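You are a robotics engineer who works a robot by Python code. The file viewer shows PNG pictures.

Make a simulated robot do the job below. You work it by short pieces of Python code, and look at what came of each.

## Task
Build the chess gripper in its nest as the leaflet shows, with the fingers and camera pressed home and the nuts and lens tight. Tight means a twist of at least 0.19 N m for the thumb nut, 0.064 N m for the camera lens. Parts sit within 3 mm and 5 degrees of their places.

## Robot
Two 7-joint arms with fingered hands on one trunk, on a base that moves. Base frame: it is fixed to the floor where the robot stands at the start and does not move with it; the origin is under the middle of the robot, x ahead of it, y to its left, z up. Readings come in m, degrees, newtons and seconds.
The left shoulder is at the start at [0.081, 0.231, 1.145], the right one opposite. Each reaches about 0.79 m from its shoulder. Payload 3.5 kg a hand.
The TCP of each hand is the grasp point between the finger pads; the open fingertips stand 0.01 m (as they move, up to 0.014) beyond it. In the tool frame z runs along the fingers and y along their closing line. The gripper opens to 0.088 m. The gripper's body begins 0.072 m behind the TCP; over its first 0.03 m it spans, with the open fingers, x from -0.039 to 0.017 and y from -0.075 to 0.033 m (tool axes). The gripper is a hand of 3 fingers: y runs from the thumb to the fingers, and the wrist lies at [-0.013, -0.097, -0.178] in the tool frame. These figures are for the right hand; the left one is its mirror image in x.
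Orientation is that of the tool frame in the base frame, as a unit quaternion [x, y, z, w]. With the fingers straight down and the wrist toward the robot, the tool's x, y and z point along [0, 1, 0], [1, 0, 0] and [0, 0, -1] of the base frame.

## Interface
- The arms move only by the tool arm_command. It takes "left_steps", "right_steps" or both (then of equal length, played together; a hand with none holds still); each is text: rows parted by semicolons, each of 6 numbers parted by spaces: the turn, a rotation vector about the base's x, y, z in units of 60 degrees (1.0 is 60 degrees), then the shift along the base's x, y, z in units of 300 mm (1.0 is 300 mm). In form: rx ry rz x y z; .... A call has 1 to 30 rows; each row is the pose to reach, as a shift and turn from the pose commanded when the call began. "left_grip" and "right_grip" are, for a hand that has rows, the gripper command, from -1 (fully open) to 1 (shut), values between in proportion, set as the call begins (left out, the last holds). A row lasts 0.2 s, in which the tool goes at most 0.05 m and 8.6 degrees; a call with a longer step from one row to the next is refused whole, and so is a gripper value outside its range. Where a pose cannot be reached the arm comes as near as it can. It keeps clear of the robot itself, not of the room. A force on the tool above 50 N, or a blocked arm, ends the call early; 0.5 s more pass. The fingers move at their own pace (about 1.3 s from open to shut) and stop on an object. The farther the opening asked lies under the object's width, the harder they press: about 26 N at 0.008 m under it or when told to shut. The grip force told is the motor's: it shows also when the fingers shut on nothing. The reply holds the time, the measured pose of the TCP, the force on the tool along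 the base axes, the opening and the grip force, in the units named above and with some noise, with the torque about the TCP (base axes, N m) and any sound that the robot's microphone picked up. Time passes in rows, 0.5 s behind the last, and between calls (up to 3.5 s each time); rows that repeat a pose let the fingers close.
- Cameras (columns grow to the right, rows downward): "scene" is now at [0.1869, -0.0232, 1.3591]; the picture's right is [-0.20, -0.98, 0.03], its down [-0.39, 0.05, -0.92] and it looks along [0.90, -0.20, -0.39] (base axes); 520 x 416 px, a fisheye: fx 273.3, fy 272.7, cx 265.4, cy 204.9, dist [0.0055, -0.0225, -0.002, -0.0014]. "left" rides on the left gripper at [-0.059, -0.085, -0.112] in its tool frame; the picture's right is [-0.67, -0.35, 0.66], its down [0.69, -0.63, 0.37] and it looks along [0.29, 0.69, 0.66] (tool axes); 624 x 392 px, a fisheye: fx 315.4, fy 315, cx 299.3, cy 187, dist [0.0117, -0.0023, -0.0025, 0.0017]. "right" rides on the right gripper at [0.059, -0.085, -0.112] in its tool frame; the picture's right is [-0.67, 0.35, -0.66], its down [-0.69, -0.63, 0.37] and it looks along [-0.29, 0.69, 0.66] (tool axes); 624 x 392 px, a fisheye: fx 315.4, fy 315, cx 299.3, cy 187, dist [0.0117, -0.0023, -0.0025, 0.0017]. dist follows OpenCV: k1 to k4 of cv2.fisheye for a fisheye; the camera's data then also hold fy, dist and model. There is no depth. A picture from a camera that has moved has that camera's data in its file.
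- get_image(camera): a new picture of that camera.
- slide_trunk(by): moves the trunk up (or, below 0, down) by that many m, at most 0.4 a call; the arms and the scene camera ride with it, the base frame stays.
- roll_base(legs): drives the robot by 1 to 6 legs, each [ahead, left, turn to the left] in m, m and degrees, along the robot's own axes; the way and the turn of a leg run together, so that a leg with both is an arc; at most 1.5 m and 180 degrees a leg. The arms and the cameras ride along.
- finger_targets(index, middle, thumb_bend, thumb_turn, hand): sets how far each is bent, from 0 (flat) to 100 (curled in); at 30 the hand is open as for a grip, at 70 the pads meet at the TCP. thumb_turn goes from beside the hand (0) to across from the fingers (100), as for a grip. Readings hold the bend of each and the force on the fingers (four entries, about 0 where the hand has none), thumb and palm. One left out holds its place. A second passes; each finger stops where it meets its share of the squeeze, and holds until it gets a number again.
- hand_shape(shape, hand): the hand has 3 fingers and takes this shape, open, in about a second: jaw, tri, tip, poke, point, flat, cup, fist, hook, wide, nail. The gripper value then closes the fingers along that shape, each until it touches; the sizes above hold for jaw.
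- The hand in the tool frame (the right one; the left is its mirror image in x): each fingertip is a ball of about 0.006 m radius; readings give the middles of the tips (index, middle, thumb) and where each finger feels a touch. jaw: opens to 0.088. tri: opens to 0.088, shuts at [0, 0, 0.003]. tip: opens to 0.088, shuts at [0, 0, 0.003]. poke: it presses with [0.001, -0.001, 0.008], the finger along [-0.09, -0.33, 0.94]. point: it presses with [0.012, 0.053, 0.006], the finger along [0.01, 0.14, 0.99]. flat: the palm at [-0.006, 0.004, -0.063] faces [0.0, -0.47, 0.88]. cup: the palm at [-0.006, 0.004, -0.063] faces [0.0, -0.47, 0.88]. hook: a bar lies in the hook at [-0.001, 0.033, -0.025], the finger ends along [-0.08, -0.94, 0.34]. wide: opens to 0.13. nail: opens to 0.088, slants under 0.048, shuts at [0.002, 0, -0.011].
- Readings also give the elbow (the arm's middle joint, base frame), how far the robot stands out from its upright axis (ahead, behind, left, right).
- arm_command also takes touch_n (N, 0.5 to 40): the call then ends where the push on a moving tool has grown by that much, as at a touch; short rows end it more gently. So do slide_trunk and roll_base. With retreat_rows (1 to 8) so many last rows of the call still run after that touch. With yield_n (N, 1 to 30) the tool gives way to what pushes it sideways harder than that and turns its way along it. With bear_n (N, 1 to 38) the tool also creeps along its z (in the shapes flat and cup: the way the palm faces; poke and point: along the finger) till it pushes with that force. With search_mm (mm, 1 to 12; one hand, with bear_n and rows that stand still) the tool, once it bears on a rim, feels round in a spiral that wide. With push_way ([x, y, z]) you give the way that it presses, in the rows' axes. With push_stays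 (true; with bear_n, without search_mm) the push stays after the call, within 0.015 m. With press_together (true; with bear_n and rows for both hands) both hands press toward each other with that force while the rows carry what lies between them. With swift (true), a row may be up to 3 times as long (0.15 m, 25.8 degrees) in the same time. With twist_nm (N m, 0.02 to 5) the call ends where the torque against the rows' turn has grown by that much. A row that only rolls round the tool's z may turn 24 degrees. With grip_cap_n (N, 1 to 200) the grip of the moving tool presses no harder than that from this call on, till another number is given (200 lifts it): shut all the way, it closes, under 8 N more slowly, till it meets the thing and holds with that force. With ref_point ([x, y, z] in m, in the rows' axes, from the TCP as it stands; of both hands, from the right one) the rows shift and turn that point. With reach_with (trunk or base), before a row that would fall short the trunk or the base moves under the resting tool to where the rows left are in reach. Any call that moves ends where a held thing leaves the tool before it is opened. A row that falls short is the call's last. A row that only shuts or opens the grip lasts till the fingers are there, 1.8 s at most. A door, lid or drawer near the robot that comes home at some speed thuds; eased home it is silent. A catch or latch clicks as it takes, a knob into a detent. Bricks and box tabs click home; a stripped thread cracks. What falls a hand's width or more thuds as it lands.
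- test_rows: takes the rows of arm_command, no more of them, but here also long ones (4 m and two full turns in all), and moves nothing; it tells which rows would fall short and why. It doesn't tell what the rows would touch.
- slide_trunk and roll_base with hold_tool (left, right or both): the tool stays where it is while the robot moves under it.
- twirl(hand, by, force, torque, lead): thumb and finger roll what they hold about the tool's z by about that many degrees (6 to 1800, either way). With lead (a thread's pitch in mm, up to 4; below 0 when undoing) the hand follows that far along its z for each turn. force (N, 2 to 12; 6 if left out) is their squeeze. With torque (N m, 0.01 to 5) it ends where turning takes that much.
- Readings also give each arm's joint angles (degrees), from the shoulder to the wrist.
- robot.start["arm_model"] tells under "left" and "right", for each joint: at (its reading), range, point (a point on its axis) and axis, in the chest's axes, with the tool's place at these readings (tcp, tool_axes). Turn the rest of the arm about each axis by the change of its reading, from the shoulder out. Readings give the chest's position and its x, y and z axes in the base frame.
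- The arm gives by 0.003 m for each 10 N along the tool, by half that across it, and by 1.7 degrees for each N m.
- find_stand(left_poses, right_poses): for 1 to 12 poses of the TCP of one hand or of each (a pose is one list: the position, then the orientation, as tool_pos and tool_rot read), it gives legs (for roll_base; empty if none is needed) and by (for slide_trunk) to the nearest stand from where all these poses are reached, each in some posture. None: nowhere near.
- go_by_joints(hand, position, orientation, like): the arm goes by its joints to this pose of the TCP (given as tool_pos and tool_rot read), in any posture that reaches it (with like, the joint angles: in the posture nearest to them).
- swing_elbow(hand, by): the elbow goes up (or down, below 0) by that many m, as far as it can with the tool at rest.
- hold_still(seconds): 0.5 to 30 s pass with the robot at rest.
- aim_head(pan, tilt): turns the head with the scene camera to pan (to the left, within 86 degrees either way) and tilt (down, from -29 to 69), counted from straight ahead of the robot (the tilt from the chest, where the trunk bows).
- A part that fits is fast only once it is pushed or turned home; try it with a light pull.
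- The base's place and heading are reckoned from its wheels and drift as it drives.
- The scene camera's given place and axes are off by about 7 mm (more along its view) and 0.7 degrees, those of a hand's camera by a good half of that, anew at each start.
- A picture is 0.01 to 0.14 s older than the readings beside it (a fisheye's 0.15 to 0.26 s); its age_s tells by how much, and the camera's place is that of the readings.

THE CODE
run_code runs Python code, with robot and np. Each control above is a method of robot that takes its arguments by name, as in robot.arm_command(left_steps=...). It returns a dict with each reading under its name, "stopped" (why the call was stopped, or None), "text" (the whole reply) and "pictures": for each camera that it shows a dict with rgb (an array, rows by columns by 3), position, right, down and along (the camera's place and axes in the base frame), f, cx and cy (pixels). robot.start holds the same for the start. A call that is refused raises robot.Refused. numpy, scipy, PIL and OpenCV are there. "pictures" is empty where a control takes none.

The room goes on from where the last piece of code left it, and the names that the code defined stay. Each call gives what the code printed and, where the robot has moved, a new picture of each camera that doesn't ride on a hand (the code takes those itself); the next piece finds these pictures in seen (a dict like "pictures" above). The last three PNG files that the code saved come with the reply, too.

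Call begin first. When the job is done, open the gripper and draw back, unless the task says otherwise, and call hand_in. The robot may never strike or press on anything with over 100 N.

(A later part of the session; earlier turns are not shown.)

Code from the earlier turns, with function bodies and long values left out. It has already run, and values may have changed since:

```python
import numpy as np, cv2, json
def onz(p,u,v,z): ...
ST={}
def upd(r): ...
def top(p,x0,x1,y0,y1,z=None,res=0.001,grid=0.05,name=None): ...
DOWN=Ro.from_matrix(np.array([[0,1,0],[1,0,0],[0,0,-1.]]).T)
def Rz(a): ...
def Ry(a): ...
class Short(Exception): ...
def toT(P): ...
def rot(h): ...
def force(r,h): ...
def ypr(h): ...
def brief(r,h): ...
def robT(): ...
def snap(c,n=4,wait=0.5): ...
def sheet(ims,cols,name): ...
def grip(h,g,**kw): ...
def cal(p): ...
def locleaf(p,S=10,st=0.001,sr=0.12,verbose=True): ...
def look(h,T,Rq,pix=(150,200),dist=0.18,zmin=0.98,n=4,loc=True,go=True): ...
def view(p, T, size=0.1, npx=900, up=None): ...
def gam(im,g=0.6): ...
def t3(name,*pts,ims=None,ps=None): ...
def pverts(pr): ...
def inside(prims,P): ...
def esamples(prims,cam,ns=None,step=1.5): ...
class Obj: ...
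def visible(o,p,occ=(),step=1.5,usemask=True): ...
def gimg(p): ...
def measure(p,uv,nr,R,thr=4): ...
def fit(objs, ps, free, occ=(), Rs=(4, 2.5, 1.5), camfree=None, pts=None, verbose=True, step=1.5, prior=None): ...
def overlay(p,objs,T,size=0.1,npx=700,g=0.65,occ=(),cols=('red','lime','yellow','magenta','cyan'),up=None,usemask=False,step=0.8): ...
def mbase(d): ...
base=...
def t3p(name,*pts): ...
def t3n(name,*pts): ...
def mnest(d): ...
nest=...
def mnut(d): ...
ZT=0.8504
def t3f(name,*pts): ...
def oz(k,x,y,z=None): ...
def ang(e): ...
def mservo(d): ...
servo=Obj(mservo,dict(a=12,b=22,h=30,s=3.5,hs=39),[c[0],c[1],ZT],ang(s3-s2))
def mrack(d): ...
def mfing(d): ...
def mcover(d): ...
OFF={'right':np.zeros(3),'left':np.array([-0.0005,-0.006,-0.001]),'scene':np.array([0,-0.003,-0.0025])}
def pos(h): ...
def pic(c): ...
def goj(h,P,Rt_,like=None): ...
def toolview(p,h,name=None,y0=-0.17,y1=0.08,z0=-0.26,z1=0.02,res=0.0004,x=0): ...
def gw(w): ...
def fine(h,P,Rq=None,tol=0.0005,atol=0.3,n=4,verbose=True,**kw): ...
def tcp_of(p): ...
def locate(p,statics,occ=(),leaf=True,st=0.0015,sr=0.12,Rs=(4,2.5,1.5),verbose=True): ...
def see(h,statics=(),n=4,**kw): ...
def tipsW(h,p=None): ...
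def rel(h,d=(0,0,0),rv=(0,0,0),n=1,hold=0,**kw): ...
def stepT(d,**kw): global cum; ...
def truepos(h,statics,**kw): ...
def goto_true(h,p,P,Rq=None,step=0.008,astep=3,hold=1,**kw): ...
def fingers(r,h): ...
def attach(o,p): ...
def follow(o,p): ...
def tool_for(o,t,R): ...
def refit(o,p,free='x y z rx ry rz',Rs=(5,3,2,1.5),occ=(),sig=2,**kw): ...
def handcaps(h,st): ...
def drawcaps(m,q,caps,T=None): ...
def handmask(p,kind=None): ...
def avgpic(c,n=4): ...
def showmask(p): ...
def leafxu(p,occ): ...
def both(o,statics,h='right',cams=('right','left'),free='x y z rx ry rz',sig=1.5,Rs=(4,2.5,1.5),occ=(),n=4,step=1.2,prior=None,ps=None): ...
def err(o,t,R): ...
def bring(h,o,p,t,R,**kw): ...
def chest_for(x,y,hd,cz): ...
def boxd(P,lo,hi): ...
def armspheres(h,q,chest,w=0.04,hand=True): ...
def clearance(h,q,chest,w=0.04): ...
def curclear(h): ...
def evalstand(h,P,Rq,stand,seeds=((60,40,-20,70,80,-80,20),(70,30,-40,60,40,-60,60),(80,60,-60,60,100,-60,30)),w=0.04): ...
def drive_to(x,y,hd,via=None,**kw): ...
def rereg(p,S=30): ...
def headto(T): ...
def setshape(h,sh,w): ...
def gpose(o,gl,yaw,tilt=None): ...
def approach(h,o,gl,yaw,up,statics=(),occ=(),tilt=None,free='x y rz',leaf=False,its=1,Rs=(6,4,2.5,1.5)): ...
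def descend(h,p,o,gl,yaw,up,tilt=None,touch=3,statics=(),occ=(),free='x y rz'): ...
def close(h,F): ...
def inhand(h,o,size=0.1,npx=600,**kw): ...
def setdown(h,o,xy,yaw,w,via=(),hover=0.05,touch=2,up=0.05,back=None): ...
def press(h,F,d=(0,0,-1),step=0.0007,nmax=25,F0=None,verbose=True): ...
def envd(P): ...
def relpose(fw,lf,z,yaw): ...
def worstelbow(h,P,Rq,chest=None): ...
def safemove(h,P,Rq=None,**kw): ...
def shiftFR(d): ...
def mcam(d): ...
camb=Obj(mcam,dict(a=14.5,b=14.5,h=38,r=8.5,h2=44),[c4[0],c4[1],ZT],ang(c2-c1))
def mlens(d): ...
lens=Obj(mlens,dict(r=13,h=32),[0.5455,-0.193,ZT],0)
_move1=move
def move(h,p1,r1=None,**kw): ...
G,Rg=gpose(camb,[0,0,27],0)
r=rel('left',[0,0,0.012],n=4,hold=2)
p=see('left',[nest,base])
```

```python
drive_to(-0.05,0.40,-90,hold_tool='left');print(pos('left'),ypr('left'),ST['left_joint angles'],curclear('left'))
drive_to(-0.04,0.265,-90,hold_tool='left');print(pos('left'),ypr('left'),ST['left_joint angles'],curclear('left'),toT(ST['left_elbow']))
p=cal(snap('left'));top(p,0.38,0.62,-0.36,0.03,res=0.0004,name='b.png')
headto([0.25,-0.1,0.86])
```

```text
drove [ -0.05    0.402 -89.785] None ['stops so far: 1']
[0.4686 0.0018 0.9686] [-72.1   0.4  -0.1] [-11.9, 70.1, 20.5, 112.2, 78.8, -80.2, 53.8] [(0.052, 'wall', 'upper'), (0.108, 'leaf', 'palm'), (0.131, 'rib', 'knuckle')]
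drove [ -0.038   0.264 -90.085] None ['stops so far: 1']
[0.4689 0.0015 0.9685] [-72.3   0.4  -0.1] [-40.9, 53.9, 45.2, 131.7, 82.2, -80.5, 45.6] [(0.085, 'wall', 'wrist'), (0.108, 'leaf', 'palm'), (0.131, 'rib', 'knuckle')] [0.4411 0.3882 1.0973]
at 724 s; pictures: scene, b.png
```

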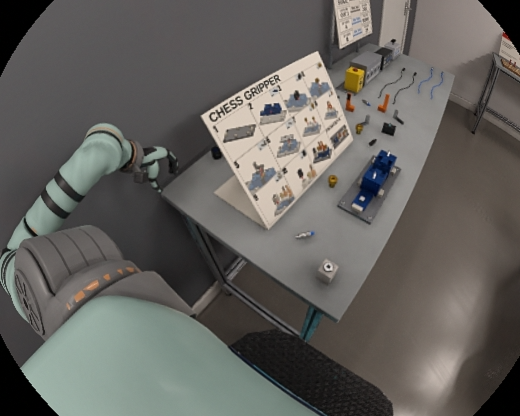

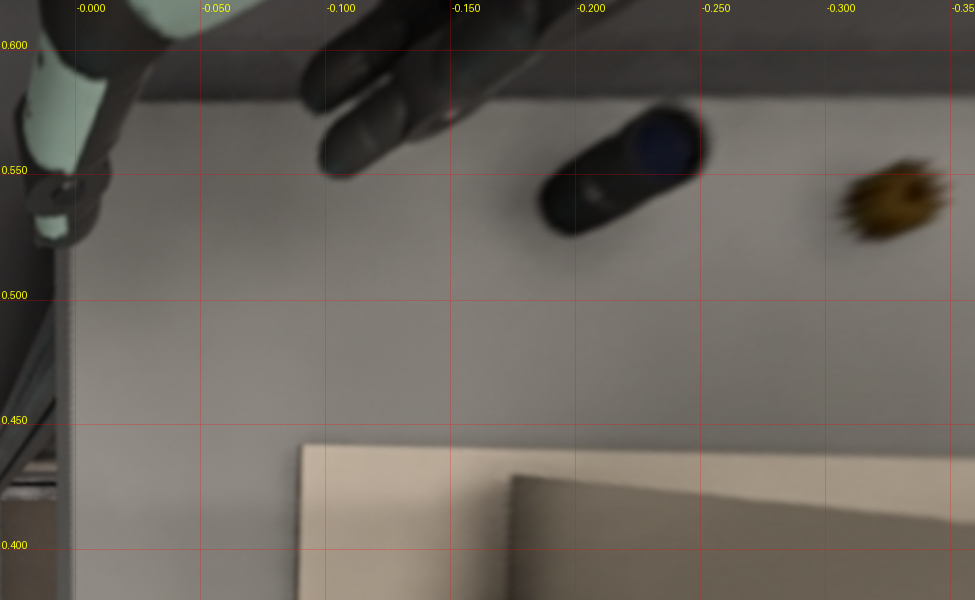

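```python
lens.t[:2]=[0.539,-0.199];lens.R=Rz(-68);grip('left',gw(0.042))
safemove('left',[0.515,-0.07,0.935],Rz(-68)*DOWN)
G,Rg=gpose(lens,[0,0,17],0);safemove('left',G+[-0.004,0,0.05],Rg,minc=0.008)
p=cal(snap('left'));fit(lens,[p],'x y',Rs=(6,4,2.5,1.5),step=0.8);im=overlay(p,[lens],lens.W([0,0,20]),0.12,400,g=0.5)
p=descend('left',p,lens,[0,0,17],0,0.028,free='x y');print(curclear('left'))
sheet([im,overlay(p,[lens],lens.W([0,0,20]),0.12,400,g=0.5)],2,'a.png')
```

```text
left [ 0.515 -0.071  0.935] q [-26.  60.  31. 114.  75. -76.  46.] elbow [0.47 0.32 1.08] worst (0.038, 'wall', 'knuckle')
left [ 0.535 -0.199  0.921] q [  7.  64.   8.  89.  72. -76.  42.] elbow [0.47 0.19 1.07] worst (0.017, 'wall', 'knuckle')
fit n 158 med 0.41 x+0.07±0.11; y-0.60±0.10
    t [ 0.5391 -0.1996  0.8504] ypr [-68.   0.   0.]
fit n 144 med 0.33 x+0.52±0.11; y-0.58±0.09
    t [ 0.5396 -0.2002  0.8504] ypr [-68.   0.   0.]
l t 736.7 pos [ 0.5385 -0.2014  0.8699] ypr [-68.    0.3  -0.1] F [-0.7  0.3  0. ] M [-0.06 -0.02  0.03] w 0.0423 ff 0.2 q [7, 59, 6, 83, 66, -68, 37] stop None
    > stops so far: 1
fit n 97 med 0.51 x-0.49±0.13; y+1.41±0.16
    t [ 0.5391 -0.1988  0.8504] ypr [-68.   0.   0.]
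tips in part frame [[27.1, -3.5, 16.7], [26.8, 10.8, 16.8], [-27.2, 1.2, 17.0]]
[(0.013, 'wall', 'knuckle'), (0.041, 'rib', 'cam'), (0.075, 'table', 'palm')]
at 737 s; pictures: scene, a.png
```

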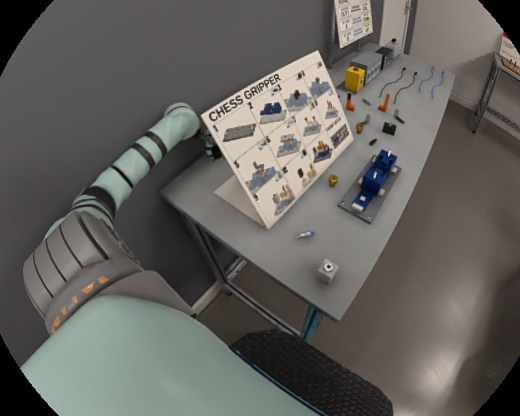

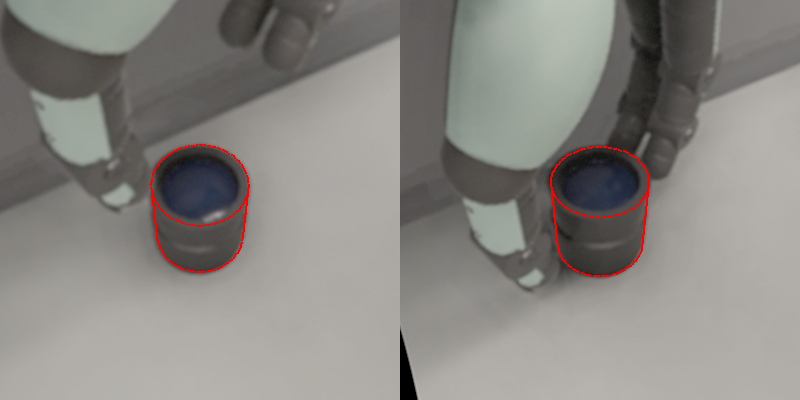

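```python
rel('left',lens.R.apply([0,-0.002,-0.002]),n=1,hold=1);p=cal(snap('left'));fit(lens,[p],'x y',Rs=(3,2,1.5));attach(lens,p)
close('left',8)
r=rel('left',[-0.003,0,0.015],n=4,hold=2);brief(r,'left')
p=inhand('left',lens,free='x y z',Rs=(5,3,2,1.5));assert 0.018<ST['left_gripper_width']<0.031
safemove('left',[0.515,-0.07,0.90],Rz(-70)*DOWN,minc=0.008)
safemove('left',[0.48,-0.02,0.90],Rz(-85)*DOWN)
drive_to(-0.04,0.43,-90,hold_tool='left');print(pos('left'),ypr('left'),ST['left_joint angles'],curclear('left'),ST['left_gripper_width'])
safemove('left',[0.19,-0.018,0.90],Rz(-90)*DOWN)
safemove('left',[0.15,-0.06,0.945],Rz(-90)*DOWN)
p=setdown('left',lens,(0.075,-0.155),-90,0.044,hover=0.075,up=0.085)
overlay(p,[lens],lens.W([0,0,20]),0.14,400).save('a.png')
```

```text
fit n 37 med 0.25 x+0.78±0.14; y+0.47±0.24
    t [ 0.5399 -0.1983  0.8504] ypr [-68.   0.   0.]
l t 739.8 pos [ 0.5373 -0.2012  0.8695] ypr [-68.    0.2  -0.2] F [-0.2 -0.1  0.1] M [-0.   -0.01  0.03] w 0.0223 ff 8.2 q [7, 58, 5, 83, 66, -68, 37] stop None
    > left_touch: [[-0.0035, 0.0138, 0.0028], [0.0086, 0.0134, 0.0043], [0.0001, -0.0155, 0.0028]]
    > stops so far: 1
   fingers [4.2, 2.7, 0.0, 0.1, 7.2, 0.1] [[-0.005, 0.0167, 0.003], [0.01, 0.0175, 0.0037], [-0.0009, -0.0187, 0.0031]] [59.0, 60.0, 59.0, 100.0]
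l t 741.1 pos [ 0.5323 -0.2024  0.8828] ypr [-68.    0.2  -0.2] F [ 0.2  0.4 -0.5] M [ 0.03  0.04 -0.01] w 0.0219 ff 7.7 q [7, 60, 6, 85, 67, -70, 39] stop None
    > left_touch: [[-0.0039, 0.0144, 0.0032], [0.0077, 0.0125, 0.0046], [0.0004, -0.0144, 0.003]]
    > stops so far: 1
fit n 52 med 0.17 x-0.41±0.86; y+0.80±0.65; z-0.42±1.52
    t [ 0.5355 -0.198   0.8658] ypr [-68.02   0.07   0.07]
   moved in hand mm [-0.1 -0.9  0.4] deg [-0. -0. -0.]
left [ 0.514 -0.07   0.9  ] q [-26.  59.  26. 112.  70. -69.  42.] elbow [0.46 0.32 1.07] worst (0.026, 'wall', 'knuckle')
left [ 0.48  -0.019  0.903] q [-38.  56.  33. 119.  81. -62.  20.] elbow [0.45 0.37 1.09] worst (0.048, 'wall', 'wrist')
drove [ -0.041   0.436 -90.085] None ['left_touch: [[-0.0041, 0.0134, 0.0033], [0.0081, 0.0138, 0.0045], [0.0004, -0.0148, 0.0025]]', 'stops so far: 1']
[ 0.4787 -0.0198  0.9011] [-85.2   0.5  -0.2] [1.1, 64.9, 6.3, 95.7, 78.6, -68.0, 27.7] [(0.051, 'wall', 'wrist'), (0.105, 'table', 'palm'), (0.118, 'rib', 'knuckle')] 0.0219
left [ 0.19  -0.017  0.899] q [  21.   45.  -23.  125.   56. -102.   77.] elbow [0.4  0.29 1.  ] worst (0.028, 'leaf', 'knuckle')
left [ 0.152 -0.059  0.946] q [  34.   40.  -25.  119.   64. -114.   84.] elbow [0.36 0.22 1.01] worst (0.096, 'leaf', 'knuckle')
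l t 771.3 pos [ 0.0749 -0.1564  0.8689] ypr [-90.1  -0.2  -0.6] F [ 0.6  0.5 -0.1] M [ 0.01 -0.    0.02] w 0.0228 ff 8.8 q [46, 25, -36, 85, 45, -89, 72] stop stopped in row 10 (left hand): the force on the tool changed by as much as was asked; the commanded pose now lies on the row's line, as far along as the tool got
    > left_touch: [[-0.0038, 0.0136, 0.0028], [0.0057, 0.0126, 0.0032], [-0.0001, -0.0148, 0.003]]
    > stops so far: 1
    > stopped in row 10 (left hand): the force on the tool changed by as much as was asked; the commanded pose now lies on the row's line, as far along as the tool got
   z above nominal mm 0.3
fit n 194 med 0.7 x+2.50±0.12; y+1.81±0.12; rz-0.01±5.00
    t [ 0.0775 -0.1532  0.8504] ypr [-90.01   0.     0.  ]
at 777 s; pictures: scene, a.png
```

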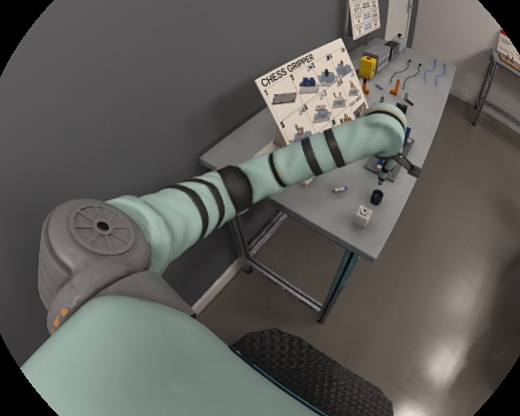

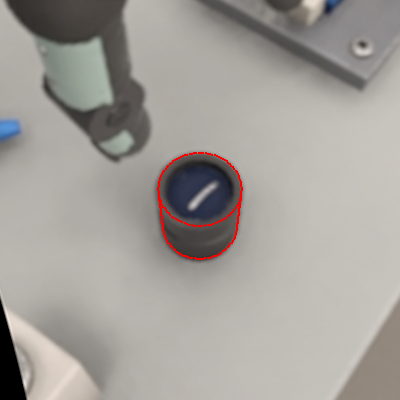

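```python
safemove('left',[0.18,-0.02,0.97],Rz(-80)*DOWN)
safemove('left',[0.24,0.01,0.97],Rz(-80)*DOWN)
safemove('left',[0.48,0.0,0.96],Rz(-72)*DOWN)
drive_to(-0.035,0.26,-90,hold_tool='left');print(pos('left'),ypr('left'),ST['left_joint angles'],curclear('left'))
p=cal(snap('left'));top(p,0.42,0.60,-0.36,0.03,res=0.0006,name='b.png')
safemove('left',[0.515,-0.08,0.925],Rz(-68)*DOWN)
safemove('left',[0.522,-0.26,0.91],Rz(-68)*DOWN)
PN=[cal(snap('left'))]
gam(view(PN[0],[0.536,-0.321,0.856],0.07,500),0.5).save('a.png')
```

```text
left [ 0.18  -0.021  0.969] q [  30.   40.  -20.  129.   73. -134.  102.] elbow [0.37 0.24 1.  ] worst (0.108, 'leaf', 'knuckle')
left [0.239 0.009 0.97 ] q [  18.   48.   -8.  134.   74. -123.   91.] elbow [0.41 0.29 1.01] worst (0.078, 'leaf', 'knuckle')
left [0.479 0.    0.96 ] q [  3.  54.  23. 107.  75. -97.  48.] elbow [0.45 0.37 1.03] worst (0.048, 'leaf', 'knuckle')
drove [ -0.035   0.259 -90.185] None ['stops so far: 1']
[ 0.4786 -0.0008  0.9611] [-72.1  -0.1  -0.1] [-29.8, 40.6, 48.1, 131.7, 85.1, -96.6, 40.2] [(0.074, 'wall', 'wrist'), (0.118, 'leaf', 'palm'), (0.136, 'rib', 'knuckle')]
left [ 0.515 -0.081  0.927] q [-14.  45.  36. 115.  73. -94.  41.] elbow [0.43 0.28 1.  ] worst (0.038, 'wall', 'knuckle')
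left [ 0.523 -0.26   0.909] q [ 21.  48.  15.  80.  60. -86.  35.] elbow [0.42 0.11 1.02] worst (0.028, 'wall', 'knuckle')
at 806 s; pictures: scene, b.png, a.png
```

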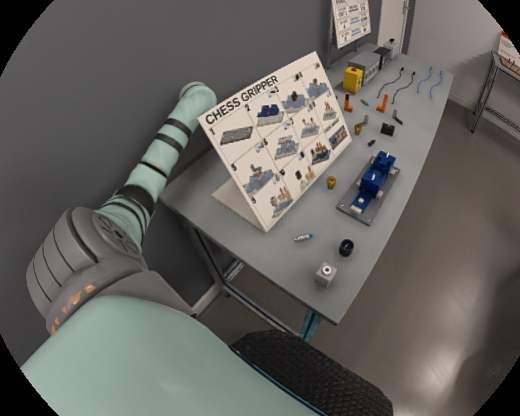

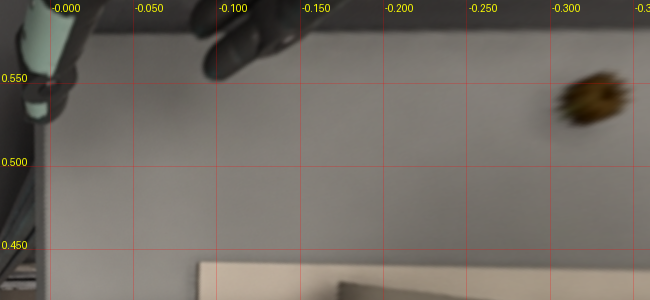

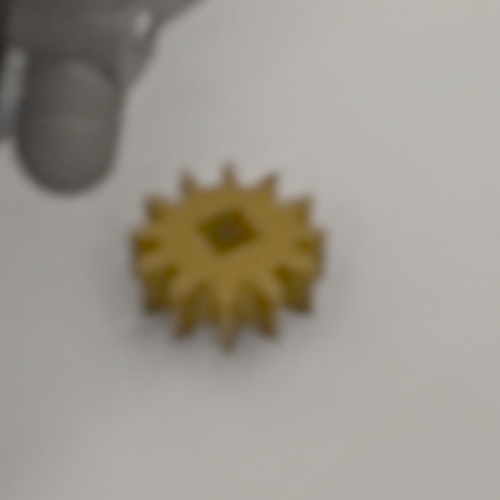

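```python
def mpin(d):
    pr=[('cyl',0,0,d['rr'],0,d['h'])]
    for i in range(12):
        R=Rz(30*i).as_matrix()[:2,:2];q=np.array([[d['rr']-.6,-d['wr']],[d['rt'],-d['wt']],[d['rt'],d['wt']],[d['rr']-.6,d['wr']]])@R.T
        pr.append(('prism',np.c_[q,[0]*4],np.c_[q,[d['h']]*4]))
    pr.append(('-box',-d['s'],d['s'],-d['s'],d['s'],-.01,d['h']+.01))
    return pr
c=onz(PN[0],*view(PN[0],[0.536,-0.321,0.856],0.07,500).pix(228,231),ZT+0.0095)
pin=Obj(mpin,dict(rr=9.5,rt=14,wr=2.3,wt=0.6,h=9.5,s=3.7),[c[0],c[1],ZT],0)
pinc=Obj(lambda d:[('cyl',0,0,12.8,0,9.5)],{},pin.t,-68);print(pin)
G,Rg=gpose(pinc,[0,0,7.5],0);G=G-Rg.apply([0.001,0,0]);safemove('left',G+[-0.002,0,0.028],Rg,minc=0.008)
p=cal(snap('left'));PN.append(p);print(curclear('left'))
sheet([top(q,pin.t[0]-0.025,pin.t[0]+0.025,pin.t[1]-0.025,pin.t[1]+0.025,z=ZT+0.0095,res=0.0001,grid=0.01) for q in PN],2,'a.png')
```

```text
t [ 0.5383 -0.319   0.8504] ypr [0. 0. 0.]
left [ 0.536 -0.319  0.889] q [ 34.  46.   9.  59.  54. -75.  25.] elbow [0.4  0.05 1.04] worst (0.016, 'wall', 'knuckle')
[(0.016, 'wall', 'knuckle'), (0.03, 'leaf', 'fore'), (0.041, 'rib', 'fore')]
at 809 s; pictures: scene, a.png
```

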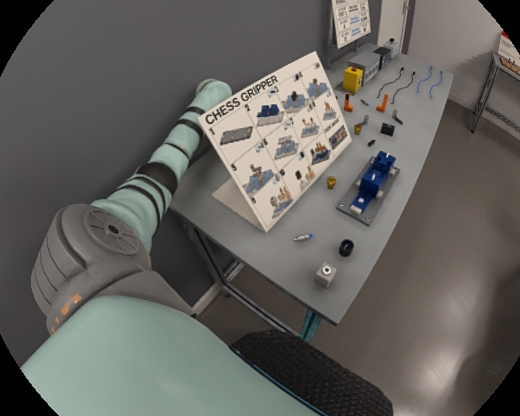

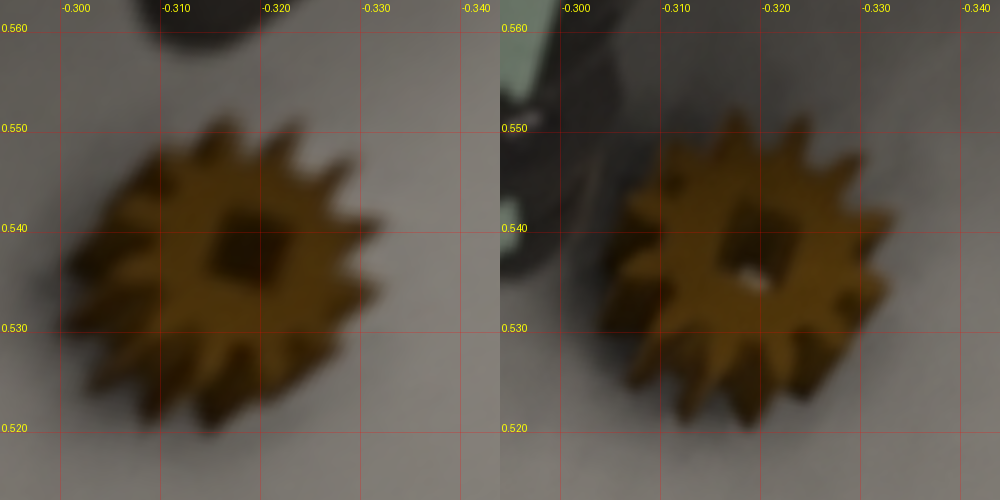

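```python
pin.t[:2]=[0.5385,-0.3197];pin.R=Rz(-18);fit(pin,[p],'x y rz',Rs=(3,2,1.5),step=0.8)
G=pin.W([0,0,7.0])-Rg.apply([0.001,0,0.003])
goto_true('left',p,G+[0,0,0.004],step=0.005,touch_n=3)
r=press('left',1.2,step=0.001,nmax=8);rel('left',[0,0,0.0008],hold=1)
p=cal(snap('left'));fit(pin,[p],'x y rz',Rs=(3,2,1.5),step=0.8);attach(pin,p);print(np.round(pin.L(tipsW('left',p)),1).tolist())
close('left',7)
r=rel('left',[-0.003,0,0.012],n=4,hold=2);brief(r,'left')
p=cal(snap('left'));follow(pin,p)
overlay(p,[pin],pin.W([0,0,10]),0.08,500,g=0.5).save('a.png')
```

```text
fit n 413 med 0.39 x+0.51±0.11; y-0.02±0.09; rz-0.70±0.44
    t [ 0.539  -0.3197  0.8504] ypr [-18.7   0.    0. ]
press [np.float64(0.1), np.float64(-0.3), np.float64(-0.4), np.float64(2.4)]
l t 813.4 pos [ 0.5365 -0.3211  0.8593] ypr [-67.9  -0.1   0.3] F [0.2 0.1 2.4] M [-0.   -0.02  0.03] w 0.0435 ff 0.1 q [34, 44, 8, 53, 51, -68, 21] stop None
    > left_touch: [[-0.0078, 0.0291, 0.0105], [0.006, 0.0266, 0.0104], -]
    > stops so far: 1
fit n 296 med 0.34 x-0.33±0.13; y+0.87±0.13; rz-0.03±0.64
    t [ 0.5387 -0.3188  0.8504] ypr [-18.73   0.     0.  ]
[[13.3, -24.6, 7.4], [24.1, -15.0, 7.3], [-20.0, 21.5, 8.5]]
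l t 816.1 pos [ 0.5361 -0.3214  0.8594] ypr [-67.9  -0.1   0.3] F [ 0.1 -0.2  0.3] M [-0.   -0.02  0.  ] w 0.0208 ff 7.4 q [34, 44, 8, 53, 51, -68, 21] stop None
    > left_touch: [[-0.0047, 0.0109, 0.0021], [0.007, 0.0113, 0.0031], [0.0, -0.0154, 0.0022]]
    > stops so far: 1
   fingers [4.3, 2.8, 0.1, 0.0, 6.5, 0.0] [[-0.0049, 0.013, 0.0033], [0.01, 0.0142, 0.0036], [-0.0006, -0.0195, 0.0012]] [63.0, 62.0, 58.0, 100.0]
l t 817.5 pos [ 0.5341 -0.3212  0.871 ] ypr [-67.9  -0.1   0.3] F [ 0.   0.3 -0.9] M [-0.04  0.01  0.01] w 0.0201 ff 6.6 q [34, 45, 8, 56, 52, -71, 23] stop None
    > left_touch: [[-0.0043, 0.0108, 0.0028], [0.006, 0.0114, 0.0033], [-0.0007, -0.0149, 0.0021]]
    > stops so far: 1
at 818 s; pictures: scene, a.png
```

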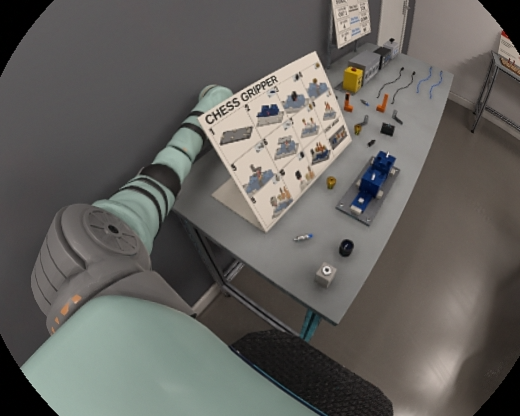

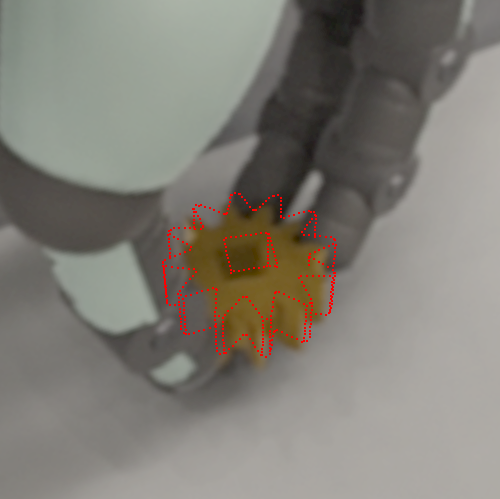

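```python
pin.rel=(pin.rel[0]+[0,-0.0025,0],pin.rel[1])
safemove('left',[0.525,-0.27,0.885],Rz(-68)*DOWN,minc=0.008)
safemove('left',[0.515,-0.07,0.89],Rz(-70)*DOWN,minc=0.008)
safemove('left',[0.48,-0.02,0.89],Rz(-85)*DOWN)
drive_to(-0.04,0.42,-90,hold_tool='left');print(pos('left'),ypr('left'),ST['left_joint angles'],curclear('left'),ST['left_gripper_width'])
safemove('left',[0.19,-0.018,0.89],Rz(-90)*DOWN)
safemove('left',[0.16,-0.08,0.93],Rz(-90)*DOWN)
p=cal(snap('left'));p=locate(p,[nest,base])
safemove('left',[0.15,-0.195,0.92],Rz(-90)*DOWN)
p=setdown('left',pin,(0.15,-0.195),-41,0.042,hover=0.03,up=0.06)
top(p,0.11,0.19,-0.235,-0.155,z=ZT+0.0095,res=0.00016,grid=0.01,name='a.png')
```

```text
left [ 0.523 -0.269  0.884] q [ 22.  46.  13.  76.  58. -80.  32.] elbow [0.42 0.11 1.01] worst (0.026, 'wall', 'knuckle')
left [ 0.516 -0.07   0.891] q [-18.  43.  34. 113.  69. -84.  34.] elbow [0.42 0.3  1.  ] worst (0.027, 'rib', 'cam')
left [ 0.481 -0.02   0.89 ] q [-29.  40.  38. 120.  81. -80.  16.] elbow [0.4  0.35 1.01] worst (0.049, 'wall', 'wrist')
drove [ -0.04    0.415 -90.385] None ['left_touch: [[-0.0029, 0.0114, 0.003], [0.0075, 0.0115, 0.0032], [0.0001, -0.0147, 0.0021]]', 'stops so far: 1']
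[ 0.4811 -0.0243  0.8898] [-85.    0.1  -0.1] [1.7, 48.8, 19.7, 97.4, 73.8, -82.3, 22.0] [(0.049, 'wall', 'wrist'), (0.095, 'table', 'palm'), (0.116, 'rib', 'knuckle')] 0.0204
left [ 0.188 -0.018  0.891] q [  12.   29.  -12.  127.   51. -110.   64.] elbow [0.33 0.31 0.94] worst (0.028, 'leaf', 'knuckle')
left [ 0.161 -0.08   0.931] q [  26.   24.  -12.  117.   56. -118.   68.] elbow [0.3  0.23 0.95] worst (0.083, 'leaf', 'knuckle')
loc left leaf 10 dP [-0.9  3.1  0.3] dR [-0.14 -0.02 -0.24]
left [ 0.15  -0.195  0.92 ] q [ 43.  23. -16.  87.  47. -98.  56.] elbow [0.28 0.16 1.  ] worst (0.106, 'leaf', 'knuckle')
l t 849.8 pos [ 0.1483 -0.1969  0.8602] ypr [-90.2  -0.5   0.4] F [-0.5 -0.6  0.1] M [-0.02 -0.04  0.03] w 0.0196 ff 7.4 q [39, 22, -19, 80, 40, -85, 51] stop stopped in row 9 (left hand): the force on the tool changed by as much as was asked; the commanded pose now lies on the row's line, as far along as the tool got
    > left_touch: [[-0.0046, 0.0112, 0.0027], [0.0073, 0.0101, 0.0033], [0.0002, -0.0146, 0.0016]]
    > stops so far: 1
    > stopped in row 9 (left hand): the force on the tool changed by as much as was asked; the commanded pose now lies on the row's line, as far along as the tool got
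   z above nominal mm -0.1
fit n 177 med 0.55 x-2.52±0.22; y+0.28±0.21; rz-1.03±0.97
    t [ 0.1475 -0.1947  0.8504] ypr [-42.03   0.     0.  ]
at 855 s; pictures: scene, a.png
```

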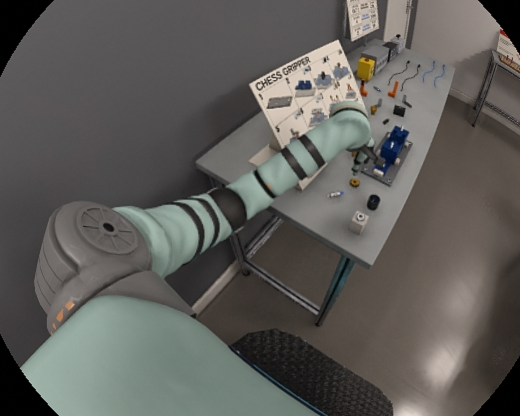

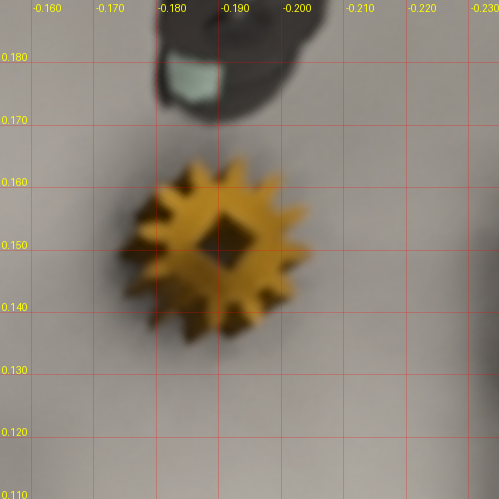

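```python
pin.t[:2]=[0.151,-0.191]
safemove('left',[0.16,-0.10,1.05],Rz(-90)*DOWN)
safemove('left',[0.19,-0.06,1.15],Rz(-95)*DOWN)
upd(robot.hand_shape(shape='fist',hand='left'));print(pos('right'),ST['stands out'],toT(ST['right_elbow']))
upd(robot.aim_head(pan=0,tilt=50))
drive_to(-0.26,0.33,0,via=[(-0.26,0.33,-90)])
drive_to(-0.34,-0.32,0,via=[(-0.34,0.25,0)])
p=cal(snap('scene'));rereg(p,S=40);print(pos('left'),pos('right'),ST['chest position'],ST['left_joint angles'],ST['right_joint angles'])
p=locleaf(cal(snap('scene')));top(p,-0.02,0.6,-0.9,0.03,res=0.0008,name='a.png')
```

```text
left [ 0.162 -0.1    1.051] q [  44.   22.   -4.  116.   82. -152.   88.] elbow [0.28 0.15 1.  ] worst (0.116, 'rib', 'fore')
left [ 0.19  -0.06   1.148] q [  57.   56.  -14.  121.  114. -138.   99.] elbow [0.41 0.15 1.15] worst (0.127, 'wall', 'upper')
[-0.3205 -0.0699  1.1097] [0.547, 0.262, 0.522, 0.577] [-0.5474  0.2225  1.2011]
drove [-0.265  0.325  3.515] None ['stops so far: 1']
drove [-0.337 -0.333  0.515] None ['stops so far: 1']
loc n 250 med 0.07 rot [-0.15  0.15 -1.26] t [-2.6  5.1  2. ]
rereg dyaw -1.26 shift [-3.5 -1.2  0. ] robot [-0.345 -0.326 -0.644]
[ 0.1262 -0.1044  1.1505] [ 0.1393 -0.6098  1.1104] [0.0109, -0.2878, 1.2039] [56.8, 56.4, -13.8, 121.3, 113.5, -138.2, 99.0] [53.3, 78.2, -27.5, 115.0, 104.5, -89.3, 53.9]
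loc n 248 med 0.07 rot [-0.07  0.01 -0.06] t [-0.7 -1.5  0.8]
at 877 s; pictures: scene, a.png
```

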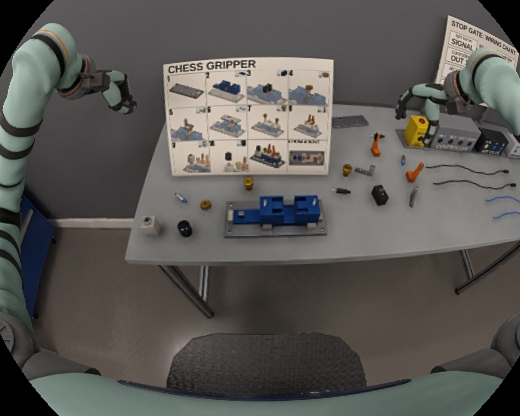

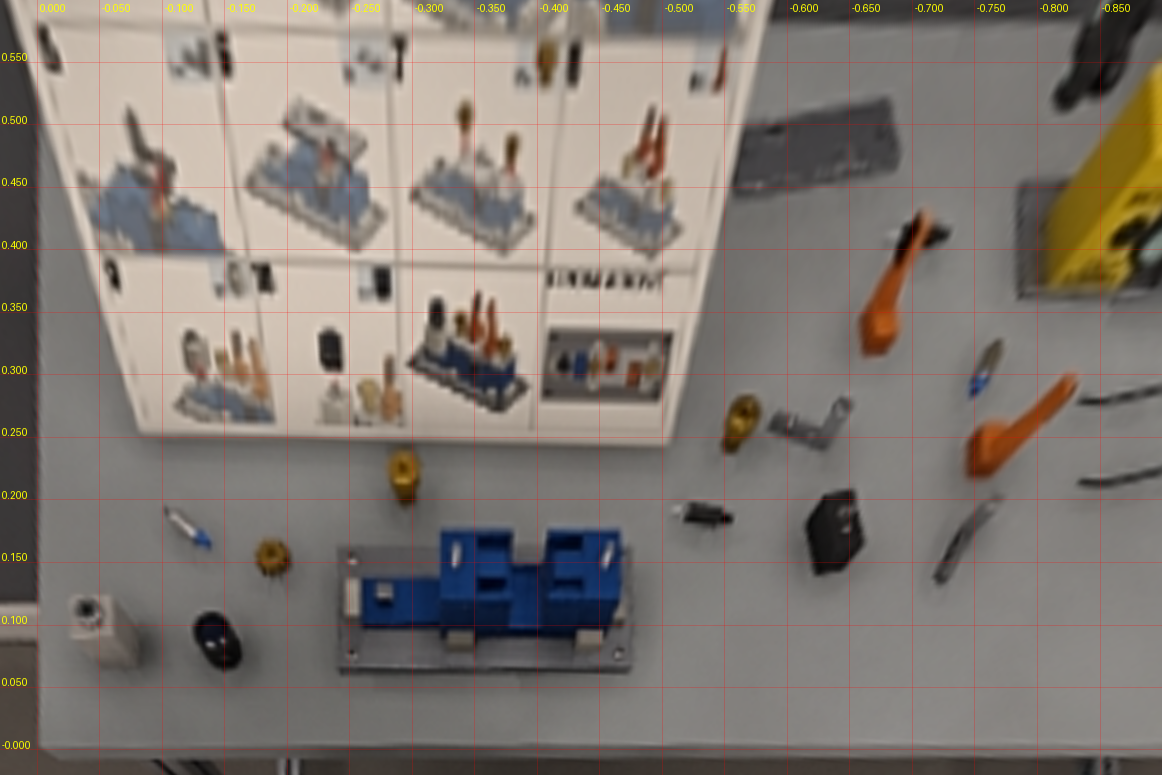

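```python
move('right',[0.19,-0.46,1.0],Rz(25)*DOWN,quiet=True)
p=cal(snap('right'));rereg(p,S=20);p=see('right',[nest,base])
move('left',[0.15,-0.19,1.0],Rz(-55)*Ry(-10)*DOWN,quiet=True)
pl=see('left',[nest,base]);OFF['left']=OFF['left']+pl['dP']
setshape('right','tip',0.058)
move('right',[0.16,-0.62,0.97],Rz(12)*DOWN,quiet=True)
gl=[0,0,21.5]
p=approach('right',servo,gl,-90,0.045);im=overlay(p,[servo],servo.W([0,0,20]),0.1,500,g=0.5)
p=descend('right',p,servo,gl,-90,0.022)
sheet([im,overlay(p,[servo],servo.W([0,0,20]),0.1,500,g=0.5)],2,'a.png')
```

```text
loc n 100 med 0.03 rot [ 0.02 -0.02  0.2 ] t [-0.6 -2.3 -0.9]
rereg dyaw 0.2 shift [-0.8 -1.9  0. ] robot [-0.346 -0.33  -0.44 ]
loc right leaf 102 dP [ 0.   0.3 -1.1] dR [ 0.04 -0.09 -0.03]
loc left leaf 126 dP [ 1.3  2.6 -0.5] dR [-0.09 -0.07  0.05]
fit n 346 med 0.27 x-0.84±0.09; y-1.87±0.06; rz+0.22±0.27
    t [ 0.1633 -0.6291  0.8504] ypr [101.61   0.     0.  ]
fit n 332 med 0.18 x-0.04±0.08; y+0.56±0.05; rz+0.37±0.23
    t [ 0.1633 -0.6285  0.8504] ypr [101.97   0.     0.  ]
r t 893.3 pos [ 0.1626 -0.6267  0.8762] ypr [12.3  0.  -0.2] F [-0.1  0.1  0.1] M [-0.03  0.01 -0.01] w 0.0582 ff 0.0 q [31, 61, -37, 103, 63, -64, 49] stop None
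    > stops so far: 1
fit n 222 med 0.25 x-0.75±0.10; y-0.50±0.06; rz-0.16±0.22
    t [ 0.1625 -0.629   0.8504] ypr [101.81   0.     0.  ]
tips in part frame [[1.1, -35.5, 22.9], [-7.1, 2.0, 64.3], [0.6, 34.8, 22.4]]
at 894 s; pictures: scene, a.png
```

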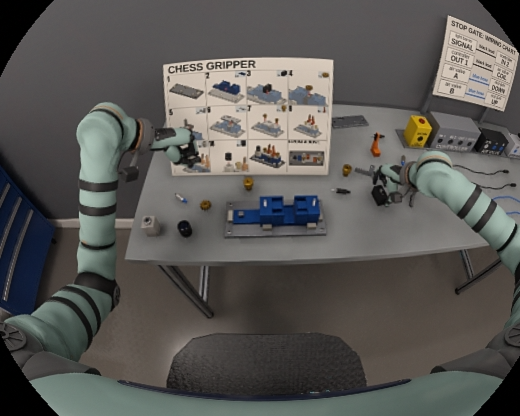

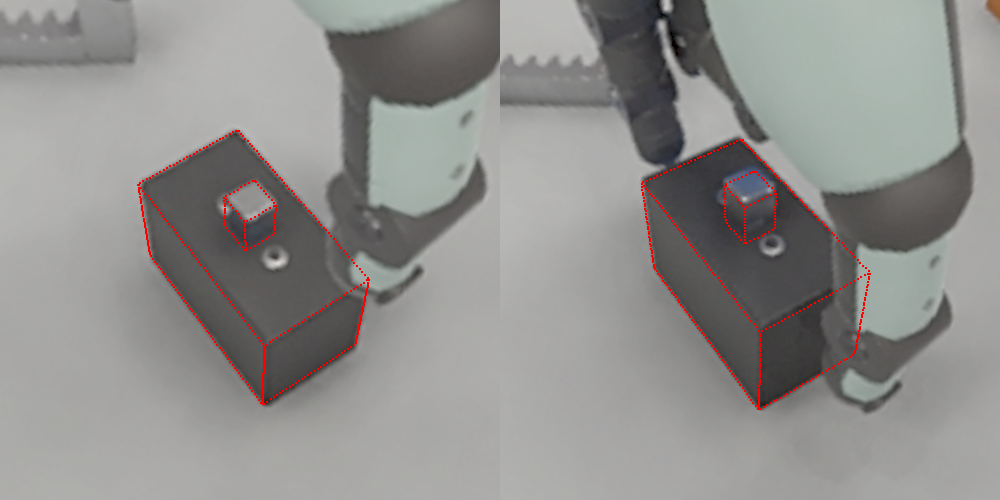

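```python
rel('right',servo.R.apply([-0.0007,0,-0.0015]),hold=1);p=cal(snap('right'));fit(servo,[p],'x y rz',Rs=(3,2,1.5),step=0.8);attach(servo,p)
close('right',9)
r=rel('right',[0,0,0.012],n=4,hold=2);brief(r,'right')
p=inhand('right',servo,Rs=(5,3,2,1.5));assert 0.033<ST['right_gripper_width']<0.046
rel('right',[0,0,0.085],n=8)
SVT=base.W([0,0,-40.3]);SVR=Rz(base.ypr()[0]+180)
Tt,TR=tool_for(servo,SVT+[0,0,0.068],SVR);move('right',Tt,TR,step=0.02,astep=3)
Tt,TR=tool_for(servo,SVT+[0,0,0.046],SVR);move('right',Tt,TR,step=0.008,quiet=True)
move('left',[0.175,-0.25,0.985],Rz(-58)*Ry(-15)*DOWN,quiet=True)
ps=both(servo,[nest,base],step=0.8);err(servo,SVT,SVR)
sheet([overlay(q,[servo,base],base.W([0,0,5]),0.12,700,g=0.55) for q in ps],2,'a.png')
```

```text
fit n 219 med 0.26 x+0.85±0.10; y+0.25±0.06; rz+0.11±0.22
    t [ 0.1634 -0.6288  0.8504] ypr [101.92   0.     0.  ]
r t 896.3 pos [ 0.1649 -0.6272  0.8757] ypr [12.3 -0.  -0.3] F [0.2 0.1 0.1] M [0.02 0.03 0.03] w 0.0384 ff 9.6 q [31, 61, -37, 103, 63, -64, 49] stop None
    > right_touch: [[-0.0002, 0.0201, 0.0032], -, [0.0006, -0.0241, 0.0031]]
    > stops so far: 1
   fingers [8.2, 0.0, 0.0, 0.1, 8.1, 0.0] [[-0.0005, 0.0233, 0.003], [-0.0084, -0.0027, -0.043], [0.0005, -0.028, 0.0027]] [54.0, 95.0, 51.0, 100.0]
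r t 897.7 pos [ 0.1645 -0.6286  0.8857] ypr [12.3 -0.  -0.3] F [-0.1  0.2 -0.8] M [-0.02 -0.    0.01] w 0.0376 ff 8.9 q [32, 63, -36, 104, 65, -65, 49] stop None
    > right_touch: [[-0.0007, 0.0202, 0.0032], -, [0.0009, -0.0238, 0.0032]]
    > stops so far: 1
fit n 227 med 0.12 x-1.61±0.42; y+0.14±0.13; z+0.71±0.65; rx-0.08±0.27; ry+1.93±0.47; rz+0.04±0.23
    t [ 0.1611 -0.6283  0.8618] ypr [101.94  -0.42   1.88]
   moved in hand mm [ 0.5 -1.5 -0.7] deg [ 1.9  0.3 -0. ]
r t 903.2 pos [ 0.1093 -0.3852  0.9634] ypr [ 0.6 -2.1 -0.8] F [-0.7  0.1 -2.6] M [-0.02 -0.   -0.02] w 0.0375 ff 8.3 q [57, 33, -55, 119, 70, -124, 118] stop None
    > right_touch: [[0.0002, 0.0194, 0.003], -, [0.0009, -0.0239, 0.0034]]
    > stops so far: 1
   err mm [-1.   2.9  2. ] deg 0.34
loc right leaf 64 dP [ 2.5 -0.1 -0.2] dR [-0.02 -0.16 -0.09]
loc left leaf 75 dP [-1.4 -0.8  0.8] dR [ 0.03 -0.05  0.06]
fit n 5849 med 0.4 x-0.11±0.18; y+0.64±0.12; z+0.38±0.15; rx+0.16±0.27; ry-0.24±0.29; rz-1.09±0.30
    t [ 0.1102 -0.3893  0.9139] ypr [88.89 -0.4  -0.28]
    cam [[-0.0, -0.0, -0.1], [0.0, -0.1, 0.0]]
to target mm [ -1.7   1.4 -45.1] deg [-0.39  0.28  1.25]
at 906 s; pictures: scene, a.png
```

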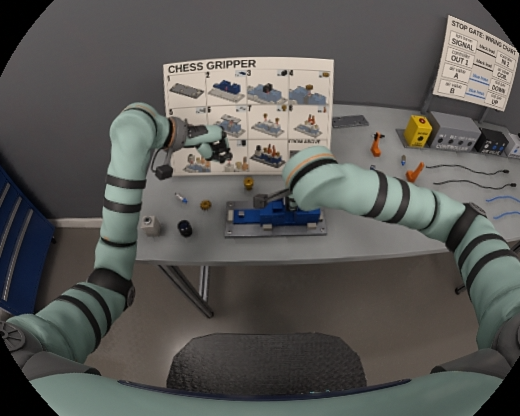

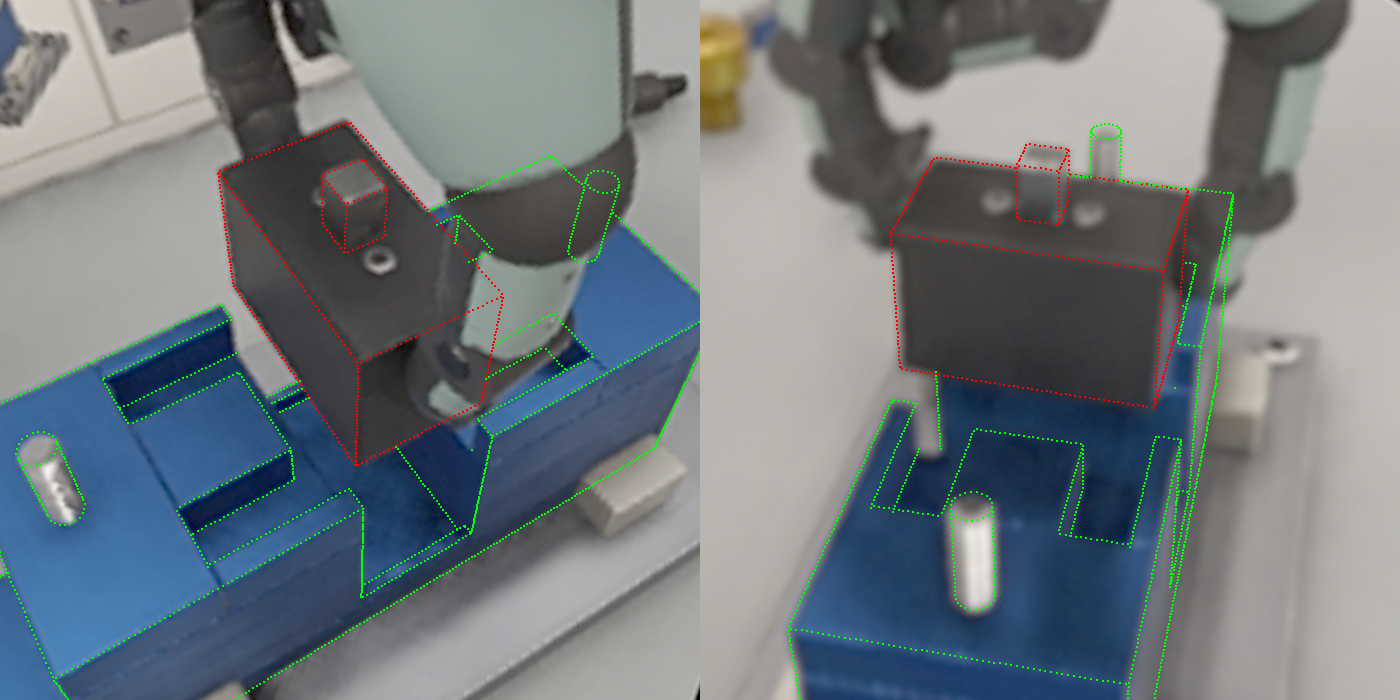

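```python
def lower(h,dist,Fmax=3.,step=0.002,F0=None,d=(0,0,-1)):
    d=np.array(d,float)
    if F0 is None: F0=force(upd(robot.hold_still(seconds=0.8)),h)
    n=int(np.ceil(dist/step-1e-6));log=[]
    for i in range(n):
        r=rel(h,d*dist/n,n=1,hold=2);f=force(r,h)-F0;log.append(np.round(f,1).tolist())
        if -f@d>Fmax or r['stopped']: break
    print('lower %.1f mm'%((i+1)*dist/n*1000),log);return r
bring('right',servo,ps[0],SVT+[0,0,0.043],SVR,astep=1)
ps=both(servo,[nest,base],step=0.8);err(servo,SVT,SVR)
if np.abs((SVT-servo.t)[:2]).max()>0.0004:
    bring('right',servo,ps[0],SVT+[0,0,0.042],SVR,astep=1);ps=both(servo,[nest,base],step=0.8);err(servo,SVT,SVR)
r=lower('right',0.016)
ps=both(servo,[nest,base],step=0.8);err(servo,SVT,SVR)
sheet([overlay(q,[servo,base],base.W([0,0,-5]),0.12,600,g=0.55) for q in ps],2,'a.png')
```

```text
loc right leaf 65 dP [ 0.9 -0.3 -0.3] dR [-0.02 -0.06 -0.11]
loc left leaf 75 dP [-1.4 -0.8  0.9] dR [ 0.03 -0.03  0.05]
fit n 5855 med 0.41 x-0.40±0.17; y-0.62±0.13; z+0.20±0.15; rx-0.81±0.29; ry+0.44±0.28; rz+1.08±0.34
    t [ 0.1087 -0.3887  0.9133] ypr [90.98  0.91  0.22]
    cam [[-0.0, 0.0, -0.0], [-0.0, -0.1, -0.1]]
to target mm [ -0.1   0.8 -44.4] deg [ 0.91 -0.21 -0.84]
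loc right leaf 62 dP [ 1.  -0.7 -0.5] dR [-0.02 -0.07 -0.12]
loc left leaf 75 dP [-1.4 -0.8  0.8] dR [ 0.03 -0.03  0.07]
fit n 5772 med 0.4 x+0.21±0.17; y+0.34±0.13; z-0.14±0.17; rx+0.31±0.29; ry-0.22±0.32; rz-0.56±0.33
    t [ 0.1084 -0.3876  0.91  ] ypr [89.93 -0.41  0.05]
    cam [[0.0, 0.1, -0.0], [-0.0, -0.1, -0.1]]
to target mm [  0.2  -0.3 -41.2] deg [-0.41 -0.05  0.21]
lower 16.0 mm [[0.2, 0.0, -0.2], [-0.2, -0.4, -0.1], [-0.2, -0.2, -0.1], [-0.4, 0.1, 0.2], [0.2, -0.7, -0.6], [-0.2, -0.2, 0.1], [-0.3, -0.2, 0.0], [-0.1, -0.1, -0.7]]
loc right leaf 54 dP [ 1.4 -0.7  0.4] dR [ 0.06 -0.12 -0.14]
loc left leaf 75 dP [-1.4 -0.8  0.9] dR [ 0.02 -0.03  0.06]
fit n 5402 med 0.44 x+0.23±0.23; y-0.41±0.32; z-0.12±0.25; rx-0.75±0.54; ry+0.00±0.39; rz-0.27±0.50
    t [ 0.1082 -0.3881  0.8943] ypr [89.64  0.34  0.06]
    cam [[0.0, 0.0, -0.1], [-0.0, -0.1, -0.1]]
to target mm [  0.3   0.2 -25.4] deg [ 0.34 -0.06  0.5 ]
at 915 s; pictures: scene, a.png
```

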